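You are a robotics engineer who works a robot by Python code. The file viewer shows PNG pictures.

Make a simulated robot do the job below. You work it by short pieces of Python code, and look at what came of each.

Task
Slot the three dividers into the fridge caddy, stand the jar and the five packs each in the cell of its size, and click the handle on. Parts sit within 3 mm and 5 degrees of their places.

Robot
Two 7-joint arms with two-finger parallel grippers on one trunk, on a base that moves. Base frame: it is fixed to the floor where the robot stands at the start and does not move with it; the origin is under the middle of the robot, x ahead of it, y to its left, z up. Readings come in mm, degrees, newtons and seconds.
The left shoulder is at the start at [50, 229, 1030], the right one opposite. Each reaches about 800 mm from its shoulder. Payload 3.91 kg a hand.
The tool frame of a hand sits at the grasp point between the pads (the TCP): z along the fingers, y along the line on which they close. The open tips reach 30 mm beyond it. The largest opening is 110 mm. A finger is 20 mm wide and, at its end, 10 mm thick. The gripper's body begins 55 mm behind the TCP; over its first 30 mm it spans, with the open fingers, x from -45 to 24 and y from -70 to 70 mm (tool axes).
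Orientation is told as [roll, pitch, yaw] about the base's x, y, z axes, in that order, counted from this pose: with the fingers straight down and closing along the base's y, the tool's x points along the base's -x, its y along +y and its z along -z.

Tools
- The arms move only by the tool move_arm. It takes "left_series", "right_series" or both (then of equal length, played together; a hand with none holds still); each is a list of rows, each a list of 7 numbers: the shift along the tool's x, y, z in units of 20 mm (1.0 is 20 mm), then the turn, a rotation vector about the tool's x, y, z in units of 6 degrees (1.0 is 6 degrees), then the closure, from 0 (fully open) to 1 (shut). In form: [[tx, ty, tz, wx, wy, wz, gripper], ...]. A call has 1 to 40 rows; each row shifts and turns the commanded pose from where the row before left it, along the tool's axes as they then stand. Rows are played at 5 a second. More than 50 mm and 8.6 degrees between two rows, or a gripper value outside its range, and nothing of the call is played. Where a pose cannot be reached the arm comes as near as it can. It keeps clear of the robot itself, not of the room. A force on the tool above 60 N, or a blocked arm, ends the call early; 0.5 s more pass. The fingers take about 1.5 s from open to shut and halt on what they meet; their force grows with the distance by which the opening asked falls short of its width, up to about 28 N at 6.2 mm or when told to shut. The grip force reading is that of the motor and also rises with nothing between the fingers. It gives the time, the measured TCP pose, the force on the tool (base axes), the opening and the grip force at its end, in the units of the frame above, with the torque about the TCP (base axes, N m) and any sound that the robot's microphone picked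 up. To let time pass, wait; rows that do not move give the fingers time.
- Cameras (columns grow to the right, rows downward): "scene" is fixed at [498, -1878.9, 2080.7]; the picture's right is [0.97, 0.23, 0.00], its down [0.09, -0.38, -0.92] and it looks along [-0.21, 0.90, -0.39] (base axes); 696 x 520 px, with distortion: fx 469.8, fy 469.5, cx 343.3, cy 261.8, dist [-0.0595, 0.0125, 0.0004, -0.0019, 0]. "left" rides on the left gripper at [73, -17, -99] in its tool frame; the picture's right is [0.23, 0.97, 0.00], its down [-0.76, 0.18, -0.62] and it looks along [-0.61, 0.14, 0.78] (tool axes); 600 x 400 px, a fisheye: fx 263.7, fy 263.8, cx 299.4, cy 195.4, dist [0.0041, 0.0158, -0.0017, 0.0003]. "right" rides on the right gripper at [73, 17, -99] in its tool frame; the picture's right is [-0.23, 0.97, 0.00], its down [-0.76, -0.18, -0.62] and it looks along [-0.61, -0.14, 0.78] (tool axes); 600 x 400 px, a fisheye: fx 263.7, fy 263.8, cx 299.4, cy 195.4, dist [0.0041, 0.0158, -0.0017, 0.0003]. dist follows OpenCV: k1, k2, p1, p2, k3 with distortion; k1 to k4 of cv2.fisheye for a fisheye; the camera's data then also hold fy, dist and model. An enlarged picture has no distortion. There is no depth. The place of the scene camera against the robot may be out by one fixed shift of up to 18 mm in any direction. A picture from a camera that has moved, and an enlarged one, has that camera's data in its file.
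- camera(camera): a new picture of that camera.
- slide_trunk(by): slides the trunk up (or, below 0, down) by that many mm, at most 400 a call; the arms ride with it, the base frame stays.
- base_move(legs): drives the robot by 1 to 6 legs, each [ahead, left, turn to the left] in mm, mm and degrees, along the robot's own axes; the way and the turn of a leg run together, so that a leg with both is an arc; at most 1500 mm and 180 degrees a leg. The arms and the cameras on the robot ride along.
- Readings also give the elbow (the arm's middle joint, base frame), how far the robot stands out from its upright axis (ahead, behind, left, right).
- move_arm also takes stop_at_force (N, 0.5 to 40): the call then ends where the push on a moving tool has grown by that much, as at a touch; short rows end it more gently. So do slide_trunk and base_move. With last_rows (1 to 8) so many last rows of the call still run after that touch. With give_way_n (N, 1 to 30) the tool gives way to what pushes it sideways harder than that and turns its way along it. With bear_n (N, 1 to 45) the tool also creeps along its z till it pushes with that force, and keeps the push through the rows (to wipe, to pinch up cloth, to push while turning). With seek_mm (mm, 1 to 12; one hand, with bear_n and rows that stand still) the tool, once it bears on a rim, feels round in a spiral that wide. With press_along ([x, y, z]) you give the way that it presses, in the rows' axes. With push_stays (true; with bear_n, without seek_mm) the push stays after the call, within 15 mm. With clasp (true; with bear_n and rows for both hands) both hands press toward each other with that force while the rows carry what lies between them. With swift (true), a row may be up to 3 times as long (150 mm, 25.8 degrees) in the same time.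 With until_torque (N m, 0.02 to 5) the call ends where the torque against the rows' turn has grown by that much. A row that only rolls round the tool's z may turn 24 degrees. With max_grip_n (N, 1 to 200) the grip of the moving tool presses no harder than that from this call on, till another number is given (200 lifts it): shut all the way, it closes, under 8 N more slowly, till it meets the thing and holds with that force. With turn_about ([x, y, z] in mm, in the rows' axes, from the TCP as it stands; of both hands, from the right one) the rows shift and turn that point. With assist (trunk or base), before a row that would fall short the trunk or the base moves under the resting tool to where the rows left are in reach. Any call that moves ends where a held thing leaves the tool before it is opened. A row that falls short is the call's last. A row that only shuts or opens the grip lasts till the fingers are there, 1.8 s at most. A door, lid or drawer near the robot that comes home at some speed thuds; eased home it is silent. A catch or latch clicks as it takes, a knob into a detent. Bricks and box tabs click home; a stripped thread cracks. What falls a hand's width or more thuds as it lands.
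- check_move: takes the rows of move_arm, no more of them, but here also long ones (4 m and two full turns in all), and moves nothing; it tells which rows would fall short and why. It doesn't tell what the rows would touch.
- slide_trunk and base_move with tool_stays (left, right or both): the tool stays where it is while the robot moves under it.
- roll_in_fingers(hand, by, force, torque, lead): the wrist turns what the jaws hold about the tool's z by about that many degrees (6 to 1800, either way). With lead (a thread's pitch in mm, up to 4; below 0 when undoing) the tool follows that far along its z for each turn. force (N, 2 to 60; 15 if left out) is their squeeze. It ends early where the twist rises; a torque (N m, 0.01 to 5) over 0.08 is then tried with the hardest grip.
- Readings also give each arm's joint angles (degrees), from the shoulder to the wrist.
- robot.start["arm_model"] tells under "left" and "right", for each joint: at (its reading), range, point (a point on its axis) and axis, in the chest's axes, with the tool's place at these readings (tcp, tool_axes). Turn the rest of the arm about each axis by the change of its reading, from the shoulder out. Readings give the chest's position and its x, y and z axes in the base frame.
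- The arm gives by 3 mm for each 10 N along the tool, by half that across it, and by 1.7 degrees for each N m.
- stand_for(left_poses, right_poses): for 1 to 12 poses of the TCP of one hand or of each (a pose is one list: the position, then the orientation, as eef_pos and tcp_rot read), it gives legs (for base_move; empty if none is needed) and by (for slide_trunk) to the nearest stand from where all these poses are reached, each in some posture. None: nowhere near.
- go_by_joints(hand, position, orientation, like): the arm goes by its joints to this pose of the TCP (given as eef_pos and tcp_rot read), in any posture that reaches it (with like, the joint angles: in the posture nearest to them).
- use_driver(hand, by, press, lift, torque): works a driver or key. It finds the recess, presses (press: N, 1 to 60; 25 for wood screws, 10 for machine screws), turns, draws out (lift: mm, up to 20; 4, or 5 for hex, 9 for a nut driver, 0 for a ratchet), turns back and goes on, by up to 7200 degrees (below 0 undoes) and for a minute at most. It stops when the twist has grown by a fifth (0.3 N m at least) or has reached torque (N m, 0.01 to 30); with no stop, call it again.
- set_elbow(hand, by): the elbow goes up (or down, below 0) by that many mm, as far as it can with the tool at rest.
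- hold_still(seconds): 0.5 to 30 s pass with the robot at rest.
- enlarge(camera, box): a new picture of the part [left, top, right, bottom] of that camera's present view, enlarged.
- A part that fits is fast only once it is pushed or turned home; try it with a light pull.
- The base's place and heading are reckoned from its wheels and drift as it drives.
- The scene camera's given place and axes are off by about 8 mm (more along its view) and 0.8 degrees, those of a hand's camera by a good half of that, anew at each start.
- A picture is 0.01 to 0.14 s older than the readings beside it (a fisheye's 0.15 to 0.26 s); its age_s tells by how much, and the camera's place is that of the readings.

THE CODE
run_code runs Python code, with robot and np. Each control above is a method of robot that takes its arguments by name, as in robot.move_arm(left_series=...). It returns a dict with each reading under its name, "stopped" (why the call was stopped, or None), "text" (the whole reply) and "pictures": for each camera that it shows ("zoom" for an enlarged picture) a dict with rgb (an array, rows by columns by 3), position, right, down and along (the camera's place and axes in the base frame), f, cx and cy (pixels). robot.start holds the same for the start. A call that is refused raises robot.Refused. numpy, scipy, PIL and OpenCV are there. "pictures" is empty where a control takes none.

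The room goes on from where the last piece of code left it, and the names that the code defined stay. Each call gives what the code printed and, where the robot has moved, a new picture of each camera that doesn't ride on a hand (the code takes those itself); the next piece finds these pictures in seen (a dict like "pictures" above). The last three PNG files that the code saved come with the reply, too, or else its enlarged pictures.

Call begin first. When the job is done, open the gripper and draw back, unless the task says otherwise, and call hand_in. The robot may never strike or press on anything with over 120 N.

Request:
begin()

```text
The code runs in /workdir/runs/start0.
t: 0.0
left_eef_pos: [400.3, 118.2, 1221.5]
left_tcp_rot: [0.0, 0.0, 0.1]
left_wrist_force: [0.7, 0.2, -0.9]
left_moment: [0.03, 0.03, -0.02]
left_opening: 110.2
left_gripper_force: 0.1
left_joint angles: [144.8, 20.1, -103.2, 67.4, -43.7, 115.2, -128.0]
left_elbow: [226.9, 320.6, 1270.1]
right_eef_pos: [321.9, -145.9, 1195.9]
right_tcp_rot: [0.0, 0.1, 0.0]
right_wrist_force: [0.7, -0.1, -0.1]
right_moment: [0.02, 0.02, 0.0]
right_opening: 110.0
right_gripper_force: 0.1
right_joint angles: [143.5, 34.2, -91.1, 91.3, -41.8, 115.2, -111.9]
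right_elbow: [210.6, -388.9, 1243.4]
trunk travel left (down, up): [-250.0, 253.0]
robot x, y, heading: [2.1, -2.2, -0.1]
stands out: [448.0, 295.0, 387.0, 448.0]
chest position: [-0.3, -0.1, 1030.5]
chest axes: [[1.0, 0.0, 0.0], [0.0, 1.0, 0.0], [0.0, 0.0, 1.0]]
at 0 s; pictures: scene
```

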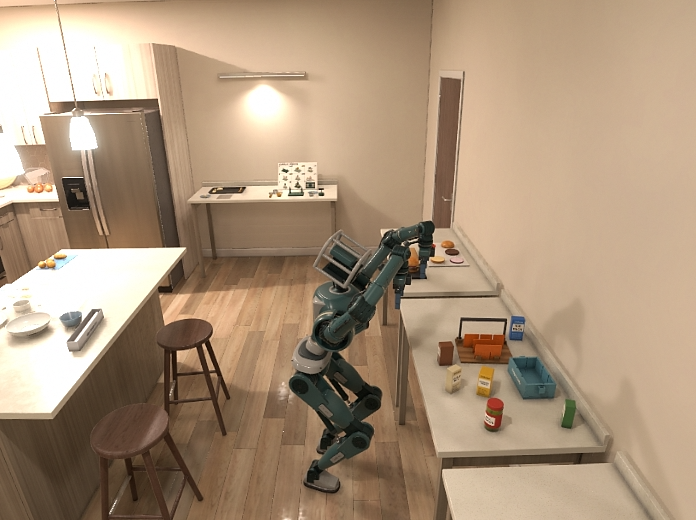

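```python
from PIL import Image
import cv2, json
def save(p,name):
    Image.fromarray(p['rgb']).save(name)
print({k:v for k,v in robot.start.items() if k not in('pictures','text')})
z=robot.enlarge(camera='scene',box=[420,300,600,440]); save(z['pictures']['zoom'],'z.png')
l=robot.camera(camera='left'); save(l['pictures']['left'],'l.png')
r=robot.camera(camera='right'); save(r['pictures']['right'],'r.png')
for k,v in l['pictures']['left'].items():
    if k!='rgb': print(k,v)
for k,v in z['pictures']['zoom'].items():
    if k!='rgb': print(k,v)
print(z['pictures']['zoom']['rgb'].shape)
```

```text
{'stopped': None, 't': 0.0, 'left_eef_pos': [400.3, 118.2, 1221.5], 'left_tcp_rot': [0.0, 0.0, 0.1], 'left_wrist_force': [0.7, 0.2, -0.9], 'left_moment': [0.03, 0.03, -0.02], 'left_opening': 110.2, 'left_gripper_force': 0.1, 'left_joint angles': [144.8, 20.1, -103.2, 67.4, -43.7, 115.2, -128.0], 'left_elbow': [226.9, 320.6, 1270.1], 'right_eef_pos': [321.9, -145.9, 1195.9], 'right_tcp_rot': [0.0, 0.1, 0.0], 'right_wrist_force': [0.7, -0.1, -0.1], 'right_moment': [0.02, 0.02, 0.0], 'right_opening': 110.0, 'right_gripper_force': 0.1, 'right_joint angles': [143.5, 34.2, -91.1, 91.3, -41.8, 115.2, -111.9], 'right_elbow': [210.6, -388.9, 1243.4], 'trunk travel left (down, up)': [-250.0, 253.0], 'robot x, y, heading': [2.1, -2.2, -0.1], 'stands out': [448.0, 295.0, 387.0, 448.0], 'chest position': [-0.3, -0.1, 1030.5], 'chest axes': [[1.0, 0.0, 0.0], [0.0, 1.0, 0.0], [0.0, 0.0, 1.0]], 'arm_model': {'left': {'at': [144.79, 20.07, -103.18, 67.36, -43.74, 115.16, -128.01], 'range': [[-66.0, 170.0], [-23.0, 147.0], [-147.0, 147.0], [2.0, 144.0], [-164.0, 164.0], [-115.0, 115.0], [-172.0, 172.0]], 'point': [[50.0, 164.6, 0.0], [50.0, 229.0, 0.0], [100.4, 260.9, 71.4], [225.5, 317.1, 240.7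], [286.1, 262.1, 294.7], [400.0, 116.9, 381.6], [400.0, 116.8, 326.6]], 'axis': [[0.0, -1.0, 0.0], [-0.817, 0.0, 0.5766], [-0.5416, -0.3432, -0.7674], [0.7504, 0.2141, -0.6253], [-0.5581, 0.712, -0.4261], [0.7869, 0.617, 0.0002], [-0.0008, 0.0006, 1.0]], 'slides': [False, False, False, False, False, False, False], 'tcp': [400.1, 116.7, 191.6], 'tool_axes': [[-1.0, -0.0015, -0.0008], [-0.0015, 1.0, -0.0006], [0.0008, -0.0006, -1.0]]}, 'right': {'at': [143.53, 34.17, -91.12, 91.3, -41.75, 115.16, -111.92], 'range': [[-66.0, 170.0], [-23.0, 147.0], [-147.0, 147.0], [2.0, 144.0], [-164.0, 164.0], [-115.0, 115.0], [-172.0, 172.0]], 'point': [[50.0, -164.6, 0.0], [50.0, -229.0, 0.0], [95.7, -281.2, 61.9], [209.5, -386.5, 215.1], [251.9, -316.8, 269.3], [320.9, -145.5, 356.0], [320.9, -145.5, 301.0]], 'axis': [[0.0, -1.0, 0.0], [0.8041, 0.0, -0.5944], [0.4918, -0.5616, 0.6654], [-0.7975, 0.0162, 0.6032], [0.3383, 0.8398, 0.4247], [-0.9276, 0.3735, 0.0004], [-0.0005, -0.0004, -1.0]], 'slides': [False, False, False, False, False, False, False], 'tcp': [320.8, -145.5, 166.0], 'tool_axes': [[-1.0, 0.0002, 0.0005], [0.0002, 1.0, -0.0004], [-0.0005, -0.0004, -1.0]]}}}
position [ 328.1   99.2 1319.9]
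right [-0.2277  0.9737 -0.0015]
down [0.7612 0.1789 0.6233]
along [ 0.6072  0.1407 -0.782 ]
f 263.7
cx 299.4
cy 195.4
fy 263.8
dist [ 0.0041  0.0158 -0.0017  0.0003]
model fisheye
age_s 0.223
position [  498.  -1878.9  2080.7]
right [0.9728 0.2315 0.    ]
down [ 0.0907 -0.3812 -0.92  ]
along [-0.213   0.895  -0.3919]
f 1677.7
cx -261.3
cy -136.9
age_s 0.106
(517, 696, 3)
at 0 s; pictures: z.png, l.png, r.png
```

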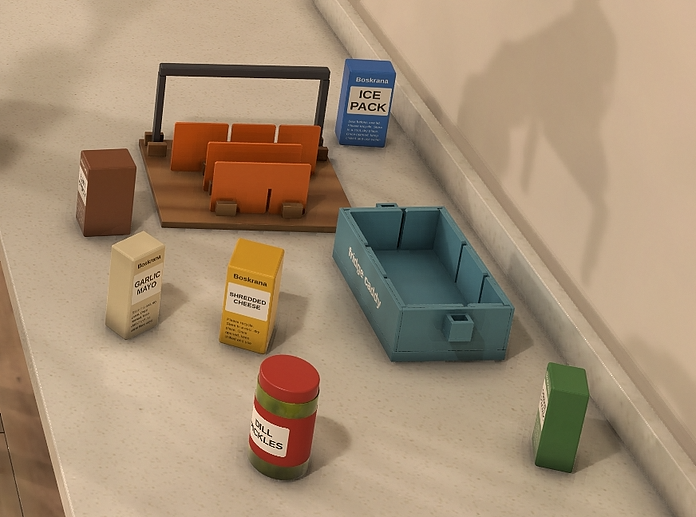

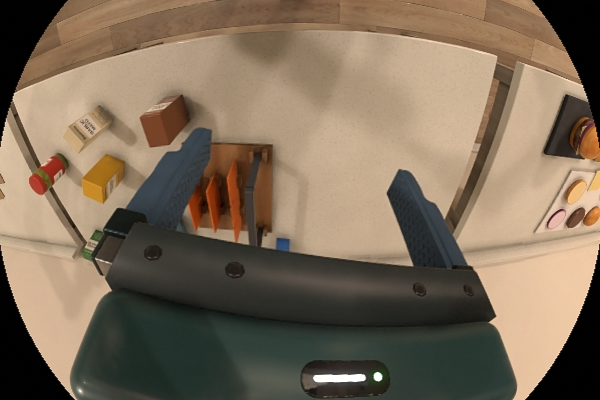

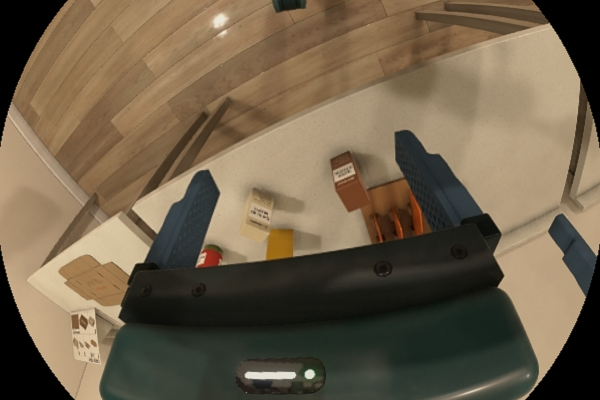

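```python
z1=robot.enlarge(camera='scene',box=[450,310,530,370])['pictures']['zoom']; save(z1,'z1.png')
z2=robot.enlarge(camera='scene',box=[495,345,575,405])['pictures']['zoom']; save(z2,'z2.png')
z3=robot.enlarge(camera='scene',box=[380,270,640,465])['pictures']['zoom']; save(z3,'z3.png')
print(robot.start['pictures']['scene'].keys())
```

```text
dict_keys(['position', 'right', 'down', 'along', 'f', 'cx', 'cy', 'fy', 'dist', 'model', 'age_s', 'rgb'])
at 0 s; pictures: z1.png, z2.png, z3.png
```

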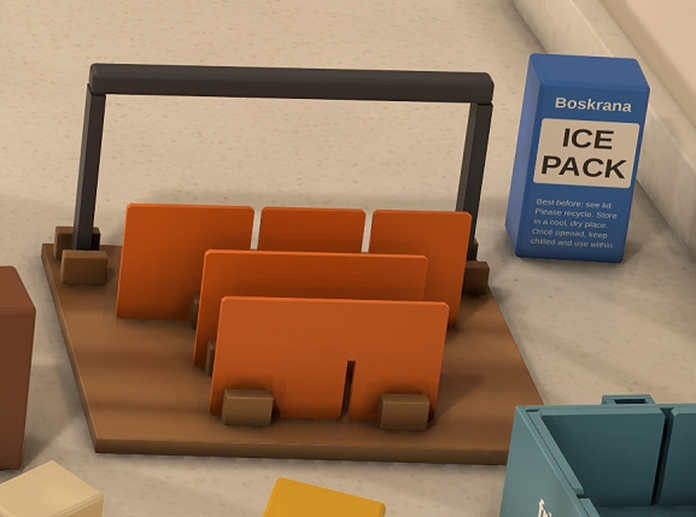

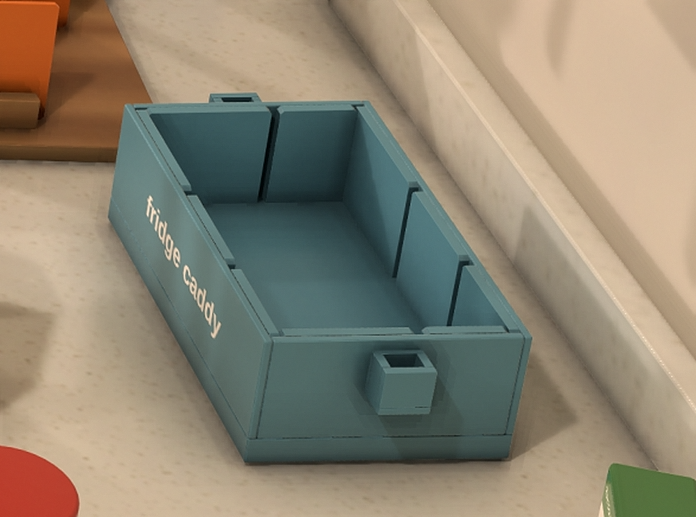

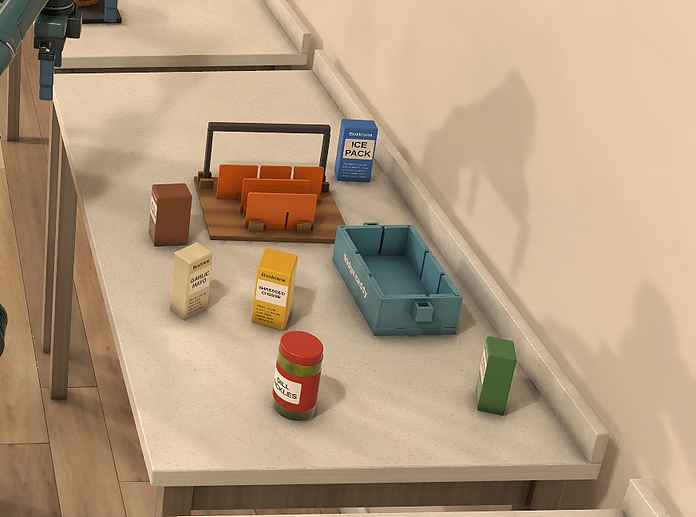

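```python
from scipy.spatial.transform import Rotation as Rot
def ray(p,u,v):
    f=p['f'];fy=p.get('fy',f)
    K=np.array([[f,0,p['cx']],[0,fy,p['cy']],[0,0,1.]])
    m=p.get('model',None)
    if m=='fisheye':
        x=(u-p['cx'])/f;y=(v-p['cy'])/fy
        td=np.hypot(x,y);k=p['dist'];t=td
        for i in range(20):
            t=t-(t*(1+k[0]*t**2+k[1]*t**4+k[2]*t**6+k[3]*t**8)-td)/(1+3*k[0]*t**2+5*k[1]*t**4+7*k[2]*t**6+9*k[3]*t**8)
        d=np.array([np.sin(t)*x/max(td,1e-9),np.sin(t)*y/max(td,1e-9),np.cos(t)])
    elif p.get('dist') is not None and len(p['dist'])>0:
        q=cv2.undistortPoints(np.array([[[u,v]]],float),K,np.array(p['dist'],float))[0,0]
        d=np.array([q[0],q[1],1])
    else:
        d=np.array([(u-p['cx'])/f,(v-p['cy'])/fy,1])
    w=d[0]*np.array(p['right'])+d[1]*np.array(p['down'])+d[2]*np.array(p['along'])
    return np.array(p['position'],float),w/np.linalg.norm(w)
def proj(p,P):
    P=np.atleast_2d(np.array(P,float))
    d=P-np.array(p['position'])
    c=np.stack([d@np.array(p['right']),d@np.array(p['down']),d@np.array(p['along'])],-1)
    f=p['f'];fy=p.get('fy',f)
    if p.get('model')=='fisheye':
        r=np.hypot(c[:,0],c[:,1]);t=np.arctan2(r,c[:,2]);k=p['dist']
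        td=t*(1+k[0]*t**2+k[1]*t**4+k[2]*t**6+k[3]*t**8)
        s=td/np.maximum(r,1e-9)
        return np.stack([p['cx']+f*s*c[:,0],p['cy']+fy*s*c[:,1]],-1)
    x=c[:,0]/c[:,2];y=c[:,1]/c[:,2]
    if p.get('dist') is not None and len(p['dist'])>0:
        k1,k2,p1,p2,k3=p['dist'];r2=x*x+y*y
        g=1+k1*r2+k2*r2**2+k3*r2**3
        x,y=x*g+2*p1*x*y+p2*(r2+2*x*x),y*g+p1*(r2+2*y*y)+2*p2*x*y
    return np.stack([p['cx']+f*x,p['cy']+fy*y],-1)
def onz(p,u,v,z):
    o,d=ray(p,u,v);return o+d*(z-o[2])/d[2]
def tri(obs):
    A=np.zeros((3,3));b=np.zeros(3);rs=[]
    for p,u,v in obs:
        o,d=ray(p,u,v);M=np.eye(3)-np.outer(d,d);A+=M;b+=M@o;rs.append((o,M))
    X=np.linalg.solve(A,b)
    return X.round(1),[round(float(np.linalg.norm(M@(X-o))),1) for o,M in rs]
np.set_printoptions(suppress=True,precision=2,linewidth=150)
Z=z['pictures']['zoom'];L=l['pictures']['left'];R_=r['pictures']['right']
print('rack near corner (robot side,+y)',tri([(z1,42,245),(L,273,145)]))
print('jar top',tri([(Z,289,376),(L,40,183)]))
print('table corner',tri([(z3,52,75),(L,497,56)]))
for n,(u,v) in dict(c1=(247,462),c2=(510,460),c3=(108,220)).items():
    print(n,[onz(z2,u,v,zz).round() for zz in (850,900)])
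```

```text
rack near corner (robot side,+y) (array([572.8, 103.1, 865.6]), [1.6, 1.6])
jar top (array([ 717.4, -462. ,  962.1]), [3.2, 3.2])
table corner (array([259.6, 490.3, 845. ]), [3.5, 3.5])
c1 [array([ 855., -266.,  850.]), array([ 840., -332.,  900.])]
c2 [array([ 976., -236.,  850.]), array([ 957., -303.,  900.])]
c3 [array([806., -84., 850.]), array([ 794., -157.,  900.])]
at 0 s; pictures: none, as the robot has not moved
```

```python
T=850
for n,(u,v) in dict(tFL=(52,75),tNR=(150,473),tFarR=(600,463),tfarL=(314,68)).items(): print(n,onz(z3,u,v,T).round())
for n,(u,v) in dict(brown=(105,228),mayo=(133,326),cheese=(246,340),jar=(280,460),green=(556,460),ice=(362,140),rack1=(162,226),rack2=(335,230),cad1=(392,361),cad2=(505,360),cad3=(333,260)).items(): print(n,onz(Z,u,v,T).round())
S=robot.start['pictures']['scene']
for n,(u,v) in dict(footR=(322,487),footRtoe=(340,489),footL=(328,445),leg1=(403,424),stool1=(225,433),stool2=(202,498)).items(): print(n,onz(S,u,v,0).round())
z4=robot.enlarge(camera='scene',box=[270,340,490,505])['pictures']['zoom']; save(z4,'z4.png')
```

```text
tFL [264. 480. 850.]
tNR [ 531. -625.  850.]
tFarR [1118. -467.  850.]
tfarL [827. 648. 850.]
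brown [538. -86. 850.]
mayo [ 575. -270.  850.]
cheese [ 699. -265.  850.]
jar [ 726. -452.  850.]
green [1000. -387.  850.]
ice [868. 199. 850.]
rack1 [606. -65. 850.]
rack2 [815. -24. 850.]
cad1 [ 855. -265.  850.]
cad2 [ 976. -234.  850.]
cad3 [807. -88. 850.]
footR [ -31. -144.    0.]
footRtoe [  66. -135.    0.]
footL [-79. 156.   0.]
leg1 [333. 434.   0.]
stool1 [-717.  102.    0.]
stool2 [-620. -363.    0.]
at 0 s; pictures: z4.png
```

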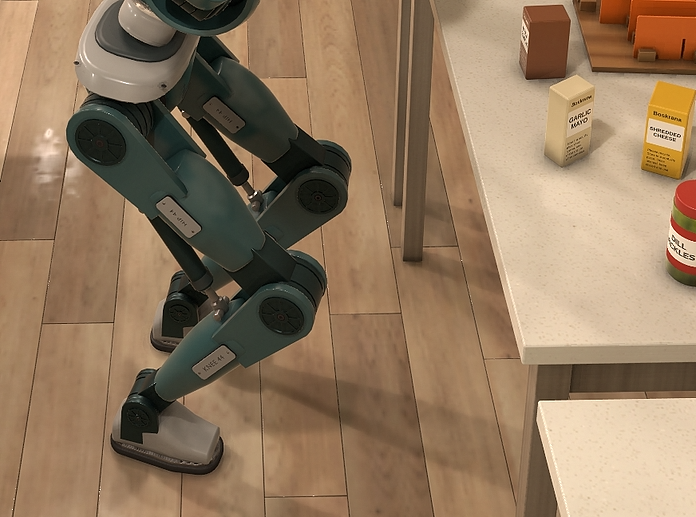

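```python
def show(r,keys=None):
    print('t',r.get('t'),'stopped',r.get('stopped'))
    for h in ('left','right'):
        if h+'_eef_pos' in r and (keys is None or h in keys):
            print(h,r[h+'_eef_pos'],r[h+'_tcp_rot'],'F',r[h+'_wrist_force'],'M',r[h+'_moment'],'open',r[h+'_opening'],'gf',r[h+'_gripper_force'],'q',r[h+'_joint angles'],'elb',r[h+'_elbow'])
r=robot.base_move(legs=[[0,0,13.6],[100,-137,0]])
print(r['text'])
z4=robot.enlarge(camera='scene',box=[280,220,600,460])['pictures']['zoom']; save(z4,'z4.png')
```

```text
t: 2.8
left_eef_pos: [487.0, 102.4, 1222.2]
left_tcp_rot: [-0.1, -0.2, 13.9]
left_wrist_force: [-0.8, 0.9, -0.1]
left_moment: [-0.03, 0.0, -0.02]
left_opening: 110.2
left_gripper_force: 0.0
left_joint angles: [144.8, 20.1, -103.2, 67.3, -43.7, 115.2, -128.0]
left_elbow: [270.7, 254.5, 1269.9]
right_eef_pos: [472.0, -170.3, 1196.6]
right_tcp_rot: [0.0, -0.1, 13.7]
right_wrist_force: [-0.1, 0.0, -0.2]
right_moment: [0.0, -0.04, -0.01]
right_opening: 110.0
right_gripper_force: 0.1
right_joint angles: [143.5, 34.2, -91.1, 91.3, -41.7, 115.2, -111.9]
right_elbow: [423.3, -432.0, 1246.9]
trunk travel left (down, up): [-250.0, 253.0]
robot x, y, heading: [129.4, -107.3, 13.7]
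stands out: [447.0, 295.0, 387.0, 448.0]
chest position: [127.3, -105.9, 1029.4]
chest axes: [[0.9714, 0.2373, 0.0004], [-0.2373, 0.9714, -0.0004], [-0.0005, 0.0003, 1.0]]
at 3 s; pictures: scene, z4.png
```

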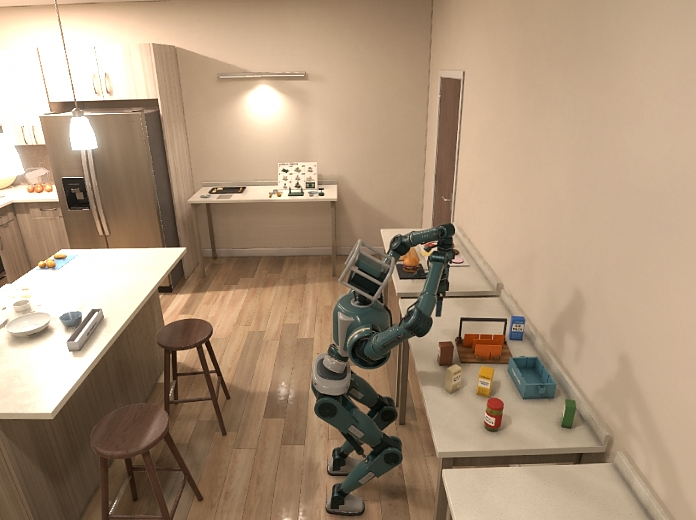

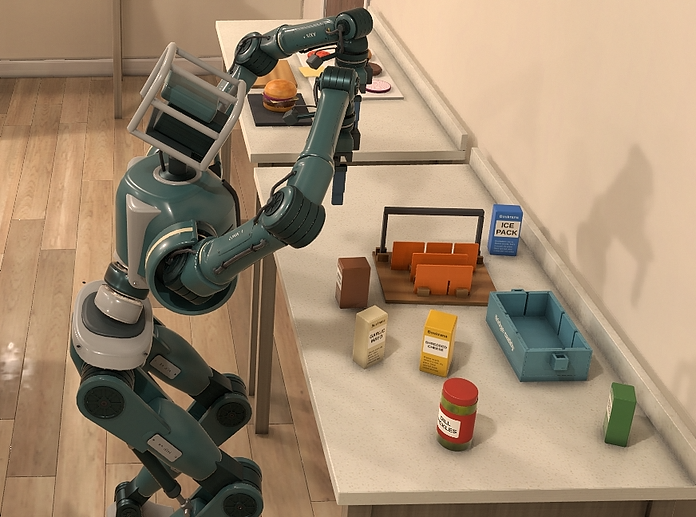

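```python
TH=np.radians(13.6)
RT=Rot.from_euler('z',TH).as_matrix()
def B(p): return RT@np.array(p,float)     # table frame -> base
def Tb(p): return RT.T@np.array(p,float)  # base -> table frame
def onplane(p,u,v,axis,val):
    o,d=ray(p,u,v);o=Tb(o);d=Tb(d);return o+d*(val-o[axis])/d[axis]
print('robot',Tb([129.4,-107.3,0]))
print('chest',onplane(z4,238,205,1,-137),'pelvis',onplane(z4,153,335,1,-200),'kneeR',onplane(z4,262,497,1,-270),'kneeL',onplane(z4,251,410,1,-5),'shoulderR',onplane(z4,200,312,1,-366))
R0=np.diag([-1.,1,-1])
def Rm(rpy): return Rot.from_euler('xyz',rpy,degrees=True).as_matrix()@R0
def rpy(R): return Rot.from_matrix(R@R0).as_euler('xyz',degrees=True)
ST={'r':r}
def upd(r):
    ST['r']=r; return r
def pose(h):
    r=ST['r']; return np.array(r[h+'_eef_pos'],float),Rm(r[h+'_tcp_rot'])
def tpose(h):
    p,R=pose(h); return Tb(p),rpy(RT.T@R)
GR={'left':0.,'right':0.}
def RTab(yaw=0,pitch=0,roll=0): return RT@Rm([roll,pitch,yaw])
def rows_between(p0,Ra,p1,Rb,g,mm=30,deg=6,n=None):
    rv=Rot.from_matrix(Ra.T@Rb).as_rotvec()
    if n is None: n=max(1,int(np.ceil(max(np.linalg.norm(p1-p0)/mm,np.degrees(np.linalg.norm(rv))/deg)-1e-6)))
    rows=[];Rc=Ra.copy()
    for i in range(n):
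        d=Rc.T@((p1-p0)/n)
        rows.append([*(d/20).tolist(),*(np.degrees(rv/n)/6).tolist(),float(g)])
        Rc=Rc@Rot.from_rotvec(rv/n).as_matrix()
    return rows
def st(h=None):
    r=ST['r']
    for hh in ([h] if h else ['left','right']):
        p,a=tpose(hh)
        print(hh,'t',r['t'],'pos',p.round(1),'rpy',a.round(1),'F',Tb(r[hh+'_wrist_force']).round(1),'M',Tb(r[hh+'_moment']).round(2),'open',r[hh+'_opening'],'gf',r[hh+'_gripper_force'],'q',np.round(r[hh+'_joint angles']).astype(int),'elb',Tb(r[hh+'_elbow']).round(),'stopped',r['stopped'])
def plan(h,wps,g=None,mm=30,deg=6):
    p,R=pose(h);rows=[]
    if g is None:g=GR[h]
    for P,Rn in wps:
        P=p if P is None else B(P); Rn=R if Rn is None else Rn
        rows+=rows_between(p,R,P,Rn,g,mm,deg);p,R=P,Rn
    return rows
def chk(h,wps):
    rows=plan(h,wps,mm=100,deg=20)
    c=robot.check_move(**{h+'_series':rows}); print(c['text']); return c
def go(h,P=None,R=None,g=None,mm=30,deg=6,quiet=False,**kw):
    if g is not None: GR[h]=g
    rows=plan(h,[(P,R)],GR[h],mm,deg)
    while rows:
        r=upd(robot.move_arm(**{h+'_series':rows[:40]},**kw)); rows=rows[40:]
        if r['stopped']: break
    if not quiet or r['stopped']: st(h)
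    return r
chk('right',[([600,-366,1150],RTab())])
chk('left',[([600,-100,1150],RTab())])
print(robot.stand_for(right_poses=[[*B([880,-366,930]).tolist(),0,0,13.6],[*B([680,-120,930]).tolist(),0,0,13.6]])['text'])
```

```text
robot [ 100.54 -134.72    0.  ]
chest [ 260.2  -137.   1047.16] pelvis [  82.22 -200.    763.11] kneeR [ 328.11 -270.    372.95] kneeL [331.85  -5.   388.19] shoulderR [ 168.71 -366.    942.25]
every row is in reach
every row is in reach
legs: [[75.0, 0.0, 0.0], [0.0, 0.0, 30.0]]
by: 0.0
at 3 s; pictures: scene
```

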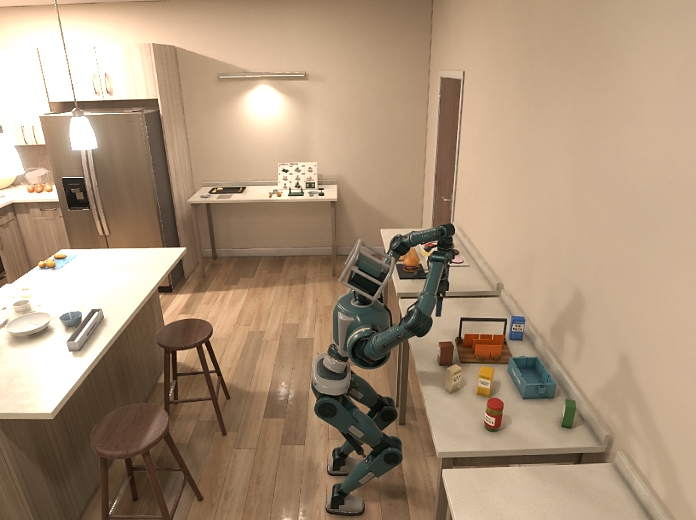

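```python
r=upd(robot.slide_trunk(by=100)); print(r['chest position'],r['stands out'])
r=upd(robot.base_move(legs=[[90,0,0]])); print(r['chest position'],r['robot x, y, heading'],r['stopped']); st()
z4=robot.enlarge(camera='scene',box=[280,200,600,440])['pictures']['zoom']; save(z4,'z4.png')
```

```text
[127.8, -107.2, 1130.4] [448.0, 295.0, 387.0, 449.0]
[214.8, -84.6, 1129.8] [214.1, -81.9, 13.7] None
left t 6.3 pos [ 589.   -15.3 1320.8] rpy [ 0.  -0.1  0.3] F [-0.4 -0.1 -0.3] M [ 0.    0.   -0.02] open 110.2 gf 0.1 q [ 145   20 -103   67  -44  115 -128] elb [ 413.  186. 1370.] stopped None
right t 6.3 pos [ 508.4 -276.6 1295.4] rpy [-0.1  0.   0.2] F [-0.1 -0.3 -0.2] M [0.05 0.03 0.  ] open 110.0 gf 0.0 q [ 144   34  -91   91  -42  115 -112] elb [ 399. -516. 1345.] stopped None
at 6 s; pictures: scene, z4.png
```

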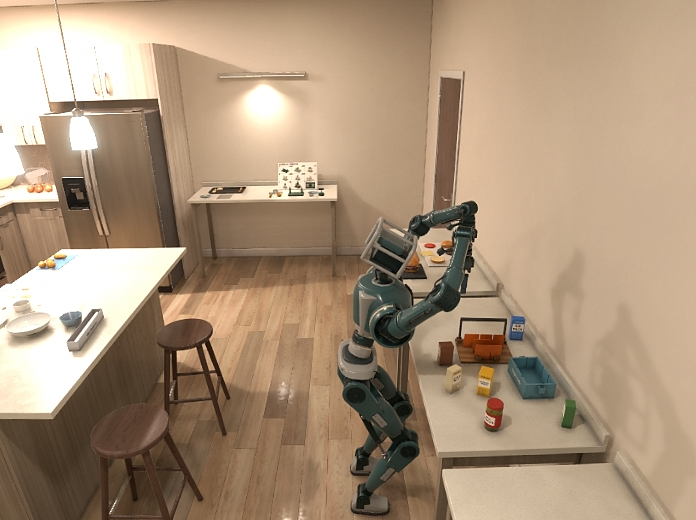

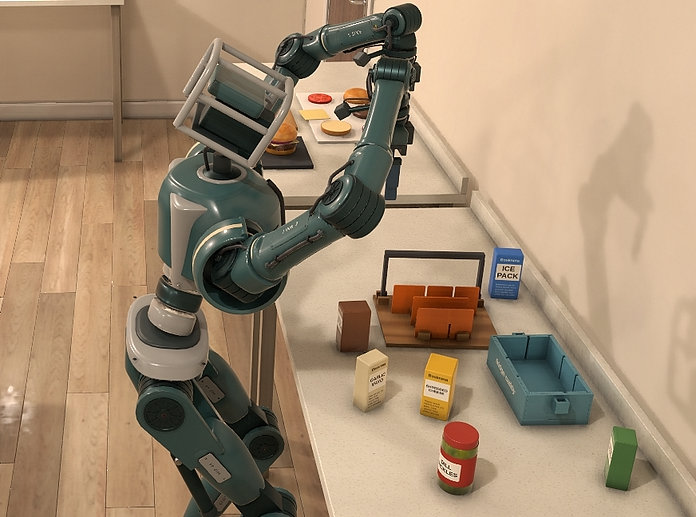

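```python
r=upd(robot.base_move(legs=[[100,0,0]])); print(r['chest position'],r['robot x, y, heading'],r['stopped']); st()
print(onplane(z4,208,335,1,-180),onplane(z4,282,250,1,-137))
z4=robot.enlarge(camera='scene',box=[280,200,600,440])['pictures']['zoom']; save(z4,'z4.png')
chk('right',[([800,-366,1050],RTab(0,-20))])
chk('right',[([880,-366,1050],RTab(0,0)),([880,-366,920],RTab(0,0))])
chk('right',[([830,-366,1050],RTab(90,0)),([830,-366,920],RTab(90,0))])
chk('right',[([830,-366,1050],RTab(-90,0)),([830,-366,920],RTab(-90,0))])
```

```text
[273.3, -71.0, 1129.6] [275.8, -74.1, 13.5] stopped in leg 1: the robot was blocked (the scanner: something stands in the base's way); the commanded pose is now the measured one
left t 10.3 pos [ 648.2  -14.3 1320.8] rpy [ 0.  -0.1  0.4] F [ 0.   0.6 -0.8] M [0.   0.02 0.  ] open 110.2 gf 0.1 q [ 145   20 -103   67  -44  115 -128] elb [ 475.  187. 1373.] stopped stopped in leg 1: the robot was blocked (the scanner: something stands in the base's way); the commanded pose is now the measured one
right t 10.3 pos [ 569.6 -277.3 1295.4] rpy [-0.1  0.   0.2] F [-0.   0.3 -0.3] M [ 0.01 -0.    0.  ] open 110.0 gf 0.0 q [ 144   34  -91   91  -42  115 -112] elb [ 460. -517. 1346.] stopped stopped in leg 1: the robot was blocked (the scanner: something stands in the base's way); the commanded pose is now the measured one
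[ 199.23 -180.    860.89] [ 352.37 -137.   1043.1 ]
every row is in reach
every row is in reach
right hand would fall short: row 3, 4, 5, 6, 7 (row 3: joint 6, 7 at its end (1 is at the shoulder); short by 25.0 mm and 6.0 degrees; another posture of the arm reaches the last pose; with assist the robot looks for a place from which the rows are in reach)
every row is in reach
at 10 s; pictures: scene, z4.png
```

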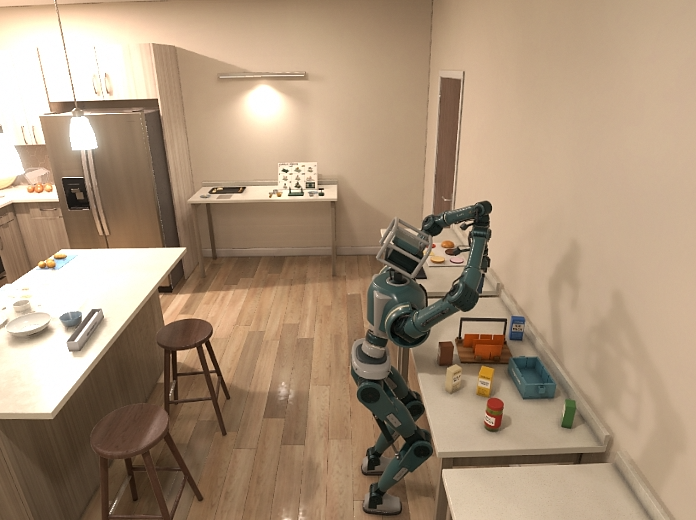

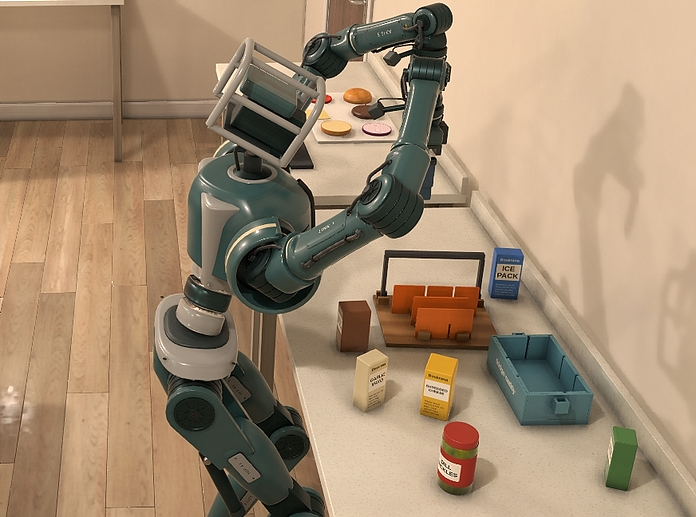

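```python
go('right',[700,-366,1150],RTab(0))
go('right',[870,-366,1030],RTab(0))
def cam(h,name=None):
    p=robot.camera(camera=h)['pictures'][h]
    if name: save(p,name)
    return p
def zoom(h,box,name=None):
    p=robot.enlarge(camera=h,box=[int(b) for b in box])['pictures']['zoom']
    if name: save(p,name)
    return p
robot.hold_still(seconds=0.5)
c=cam('right','r.png')
```

```text
right t 12.3 pos [ 700.6 -366.2 1148.7] rpy [-0.1  0.1  0.2] F [ 0.2  0.1 -0.3] M [-0.   -0.05 -0.03] open 110.0 gf 0.0 q [ 130   45 -108   92  -61  100 -135] elb [ 482. -562. 1276.] stopped None
right t 14.1 pos [ 871.4 -365.9 1031.6] rpy [ 0.1  0.1 -0.2] F [-0.5  0.4  0. ] M [-0.01 -0.05  0.  ] open 110.0 gf 0.0 q [ 107   22 -110   46  -69   91 -158] elb [ 586. -456. 1209.] stopped None
at 15 s; pictures: scene, r.png
```

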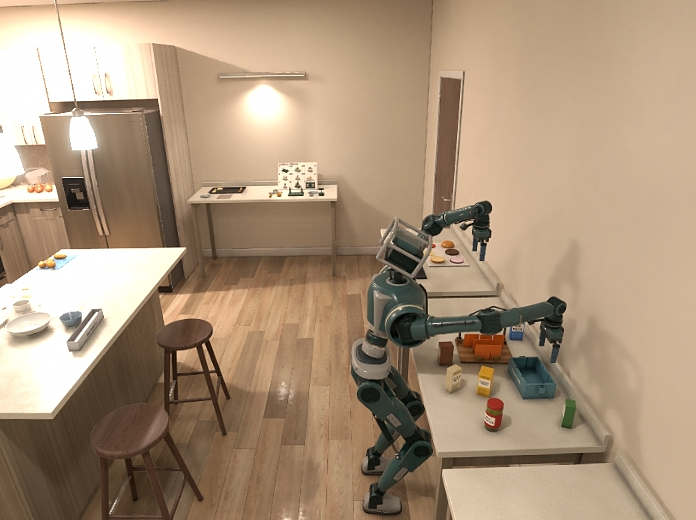

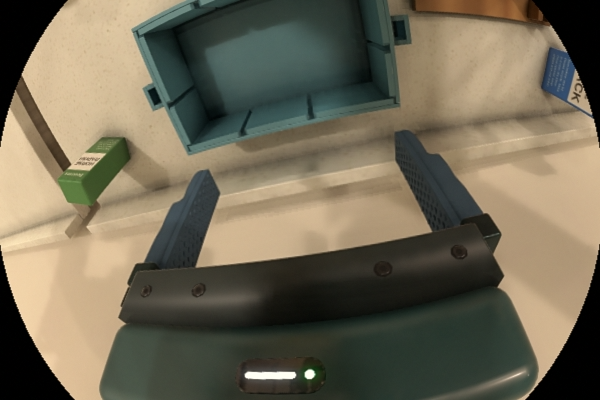

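```python
go('right',[800,-366,1010],RTab(0))
robot.hold_still(seconds=0.5)
c=cam('right','r.png')
zz=zoom('right',[120,0,440,213],'z.png')
print({k:v for k,v in zz.items() if k!='rgb'},zz['rgb'].shape)
print({k:v for k,v in c.items() if k!='rgb'})
```

```text
right t 15.6 pos [ 798.3 -364.6 1011.1] rpy [-0.1 -0.3 -0.3] F [0.6 0.3 0.6] M [-0.04 -0.02 -0.02] open 110.0 gf 0.1 q [ 113   36 -114   76  -70   84 -144] elb [ 547. -527. 1225.] stopped None
{'position': array([ 785.8, -168. , 1111.2]), 'right': array([-0.01,  1.  ,  0.  ]), 'down': array([0.78, 0.01, 0.63]), 'along': array([ 0.63,  0.01, -0.78]), 'f': 340.0, 'cx': 349.0, 'cy': 476.4, 'age_s': 0.233} (600, 600, 3)
{'position': array([ 785.8, -168. , 1111.2]), 'right': array([-0.01,  1.  ,  0.  ]), 'down': array([0.78, 0.01, 0.63]), 'along': array([ 0.63,  0.01, -0.78]), 'f': 263.7, 'cx': 299.4, 'cy': 195.4, 'fy': 263.8, 'dist': array([ 0.  ,  0.02, -0.  ,  0.  ]), 'model': 'fisheye', 'age_s': 0.233}
at 16 s; pictures: scene, r.png, z.png
```

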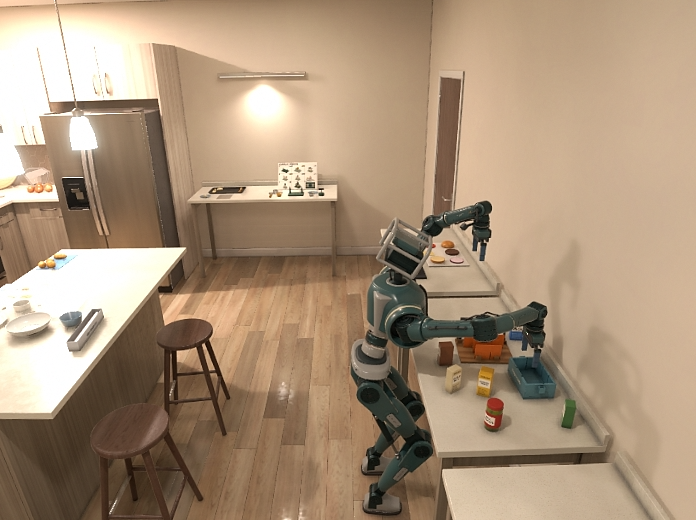

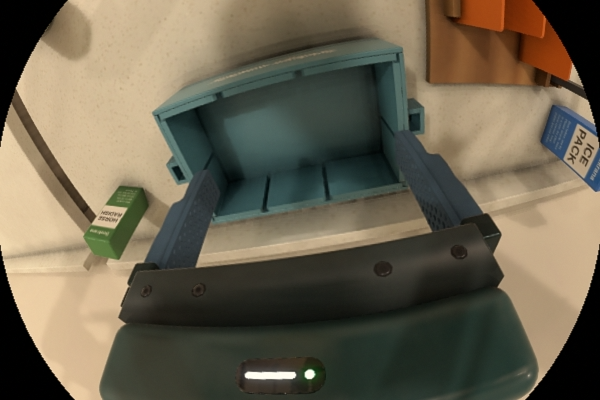

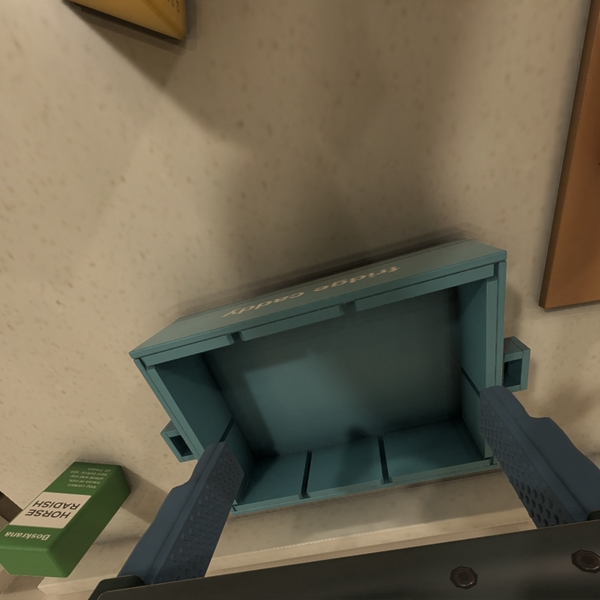

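```python
import time
def grab(h,box,tile=110):
    x0,y0,x1,y1=box
    nx=int(np.ceil((x1-x0)/tile));ny=int(np.ceil((y1-y0)/tile))
    xs=np.linspace(x0,x1,nx+1);ys=np.linspace(y0,y1,ny+1)
    W,H=(696,520) if h=='scene' else (600,400)
    tiles=[]
    for i in range(nx):
        for j in range(ny):
            b=[max(0,xs[i]-2),max(0,ys[j]-2),min(W,xs[i+1]+2),min(H,ys[j+1]+2)]
            try: tiles.append(zoom(h,b))
            except robot.Refused as e: print('ref',b,e)
    full=cam(h)
    v=dict(h=h,tiles=tiles,full=full)
    if h!='scene':
        v['p'],v['R']=pose(h)
    return v
t0=time.time()
upd(robot.hold_still(seconds=0.5))
V={}
V['c1']=grab('right',[120,0,450,220])
print(time.time()-t0,[(t['f'],t['rgb'].shape) for t in V['c1']['tiles']])
st('right')
p,R=pose('right');f=V['c1']['full']
print(R.T@(f['position']-p),R.T@f['right'],R.T@f['down'],R.T@f['along'])
print(repr(f['right'].tolist()))
```

```text
7.692726135253906 [(760.6, (600, 600, 3)), (1015.8, (600, 600, 3)), (990.1, (600, 600, 3)), (1312.5, (600, 600, 3)), (833.4, (600, 600, 3)), (1130.2, (600, 600, 3))]
right t 16.6 pos [ 798.5 -364.8 1011.1] rpy [ 0.  -0.2  0.1] F [-0.4 -0.3 -0.2] M [0.02 0.05 0.01] open 110.0 gf 0.2 q [ 113   36 -114   76  -70   84 -144] elb [ 547. -527. 1225.] stopped None
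[  73.8    16.74 -100.36] [-0.23  0.97  0.  ] [-0.76 -0.18 -0.62] [-0.61 -0.14  0.78]
[-0.01, 0.9999, 0.0001]
at 17 s; pictures: scene, 041_zoom.png, 042_zoom.png, 043_zoom.png
```

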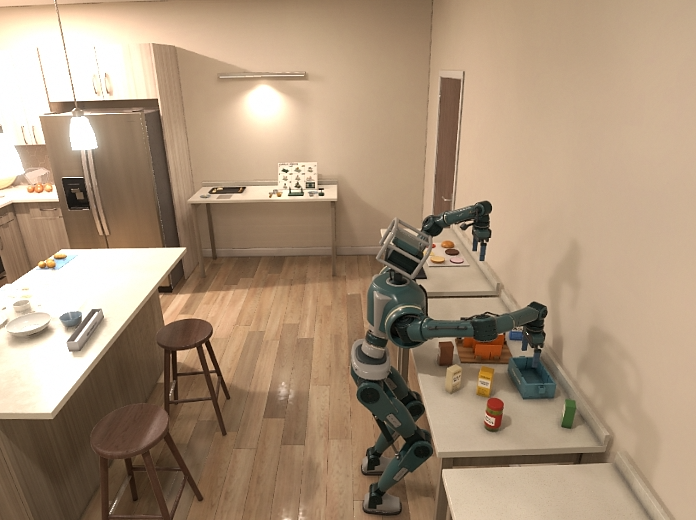

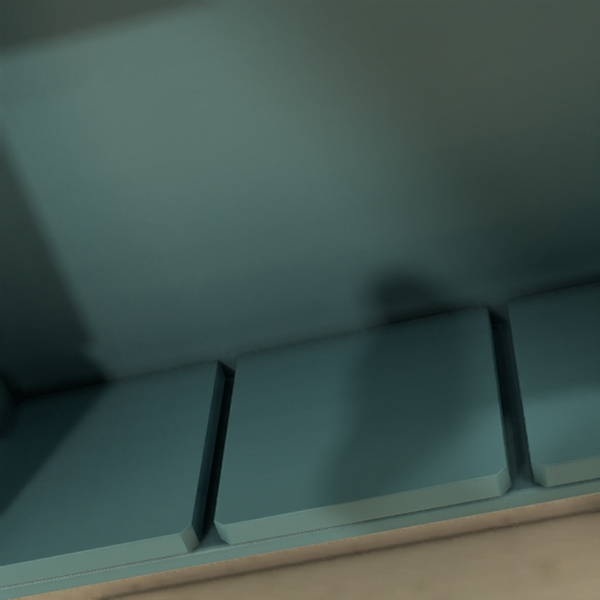

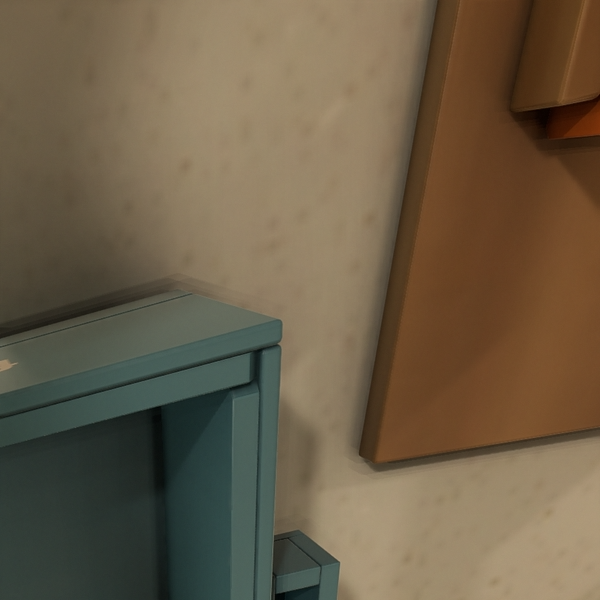

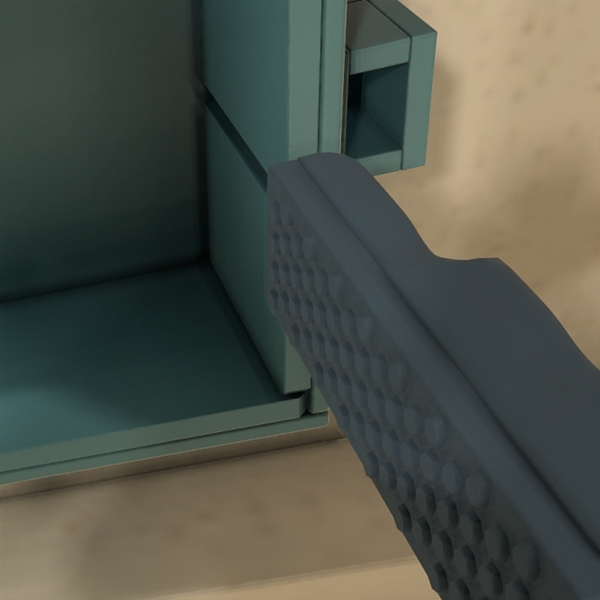

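```python
CAL={'left':np.zeros(6),'right':np.zeros(6),'scene':np.zeros(6)}
def campose(v,cal=None):
    f=v['full'];c=CAL[v['h']] if cal is None else cal
    Rc=np.stack([f['right'],f['down'],f['along']],1).astype(float)
    U,_,Vt=np.linalg.svd(Rc);Rc=U@Vt
    o=np.array(f['position'],float)+Rc@c[:3]
    Rc=Rc@Rot.from_rotvec(np.radians(c[3:])).as_matrix()
    return RT.T@o+v.get('off',0),RT.T@Rc   # table frame
def sample_dirs(v,c):
    sh=c.shape[:-1]
    out=np.zeros(sh+(3,),np.uint8);best=np.zeros(sh)
    f=dict(v['full']);f.update(position=np.zeros(3),right=[1,0,0],down=[0,1,0],along=[0,0,1])
    uv=proj(f,c.reshape(-1,3)).reshape(sh+(2,)).astype(np.float32)
    out=cv2.remap(f['rgb'],uv[...,0],uv[...,1],cv2.INTER_CUBIC)
    zc=np.maximum(c[...,2],1e-6)
    for t in v['tiles']:
        x=(t['cx']+t['f']*c[...,0]/zc).astype(np.float32);y=(t['cy']+t['f']*c[...,1]/zc).astype(np.float32)
        H,W=t['rgb'].shape[:2]
        m=(x>=1)&(y>=1)&(x<W-2)&(y<H-2)&(t['f']>best)&(c[...,2]>0)
        if m.any():
            im=cv2.remap(t['rgb'],np.clip(x,-5,W+5),np.clip(y,-5,H+5),cv2.INTER_LINEAR)
            out[m]=im[m];best[m]=t['f']
    return out,best
def sample(v,P,cal=None):
    o,Rc=campose(v,cal);return sample_dirs(v,(P-o)@Rc)
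def ortho(v,z,ur,vr,res=0.25,cal=None):
    us=np.arange(ur[1],ur[0],-res);vs=np.arange(vr[1],vr[0],-res)
    P=np.stack([*np.meshgrid(us,vs,indexing='ij'),np.full((len(us),len(vs)),float(z))],-1)
    return sample(v,P,cal)
def enh(im,gam=0.65):
    return (255*np.clip(im/255.,0,1)**gam).astype(np.uint8)
def ticks(im,x0,dx,y0,dy,step=10,grid=False):
    im=np.ascontiguousarray(im).copy();H,W=im.shape[:2]
    xa,xb=sorted([x0,x0+dx*W]);ya,yb=sorted([y0,y0+dy*H])
    ov=im.copy()
    for X in np.arange(np.ceil(xa/step)*step,xb,step):
        px=int(round((X-x0)/dx));cv2.line(im,(px,0),(px,8),(255,255,0),1)
        if grid:cv2.line(ov,(px,0),(px,H),(255,255,0),1)
        if step/abs(dx)>=38 or round(X/step)%2==0: cv2.putText(im,'%d'%X,(px-16,20),0,0.38,(255,255,0),1,cv2.LINE_AA)
    for Y in np.arange(np.ceil(ya/step)*step,yb,step):
        py=int(round((Y-y0)/dy));cv2.line(im,(0,py),(8,py),(255,255,0),1)
        if grid:cv2.line(ov,(0,py),(W,py),(255,255,0),1)
        cv2.putText(im,'%d'%Y,(10,py+4),0,0.38,(255,255,0),1,cv2.LINE_AA)
    if grid: im=cv2.addWeighted(im,0.8,ov,0.2,0)
    return im
def top(v,z,ur,vr,res=0.25,name=None,step=10,grid=False,gam=0.7):
    im=ticks(enh(ortho(v,z,ur,vr,res)[0],gam),vr[1],-res,ur[1],-res,step,grid)
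    if name: Image.fromarray(im).save(name)
    return im
def look(h,P,R,key,box=[110,0,490,230],tile=130,**kw):
    go(h,P,R,**kw)
    upd(robot.hold_still(seconds=0.6))
    V[key]=grab(h,box,tile); return V[key]
views=[('c2',[800,-366,1060],RTab(0,15)),('c3',[830,-420,1030],RTab(-45,5)),('c4',[830,-400,1030],RTab(-90,8)),('c5',[740,-400,1080],RTab(-90,15)),('c6',[700,-400,1070],RTab(0,10))]
chk('right',[(p,R) for k,p,R in views])
```

```text
every row is in reach
at 17 s; pictures: scene
```

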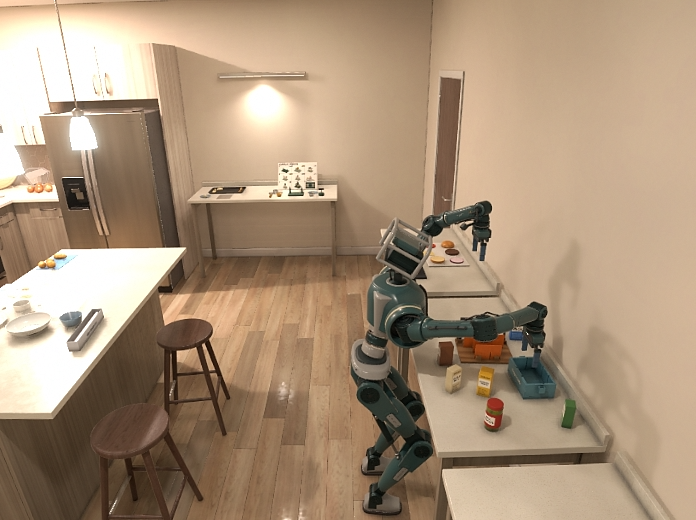

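```python
for k,p,R in views:
    look('right',p,R,k)
ims=[V[k]['full']['rgb'] for k in ['c1','c2','c3','c4','c5','c6']]
Image.fromarray(np.vstack([np.hstack(ims[:2]),np.hstack(ims[2:4]),np.hstack(ims[4:])])).save('a.png')
top(V['c2'],905,[740,920],[-500,-240],0.25,'b.png')
```

```text
right t 17.5 pos [ 803.2 -366.2 1059.9] rpy [ 0.4 15.   0.2] F [ 0.3 -0.7  0.1] M [-0.02  0.01 -0.01] open 110.0 gf 0.2 q [ 111   25 -112   53  -60  105 -154] elb [ 569. -475. 1224.] stopped None
right t 20.1 pos [ 827.7 -419.8 1030.3] rpy [ -0.3   5.3 -45.3] F [-0.4 -0.   0.1] M [-0.04  0.02  0.04] open 110.0 gf 0.0 q [ 111   34 -116   58  -63   91 -115] elb [ 554. -518. 1219.] stopped None
right t 22.7 pos [ 829.2 -401.4 1028.1] rpy [  0.3   7.8 -90. ] F [ 0.1 -0.   0.1] M [ 0.02 -0.03  0.04] open 110.0 gf 0.0 q [ 115   35 -122   63  -57   82  -69] elb [ 542. -521. 1233.] stopped None
right t 24.5 pos [ 740.2 -401.9 1082.3] rpy [  0.2  15.3 -90.1] F [0.5 0.1 0.8] M [-0.03 -0.    0.  ] open 110.0 gf 0.1 q [ 128   51 -120   87  -54   83  -60] elb [ 471. -590. 1249.] stopped None
right t 28.7 pos [ 698.8 -397.8 1069.6] rpy [-0.  10.4  0.2] F [-0.1 -0.3  0. ] M [ 0.02 -0.03  0.  ] open 110.0 gf 0.0 q [ 121   48 -111   92  -63  100 -139] elb [ 494. -579. 1236.] stopped None
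at 29 s; pictures: scene, a.png, b.png
```

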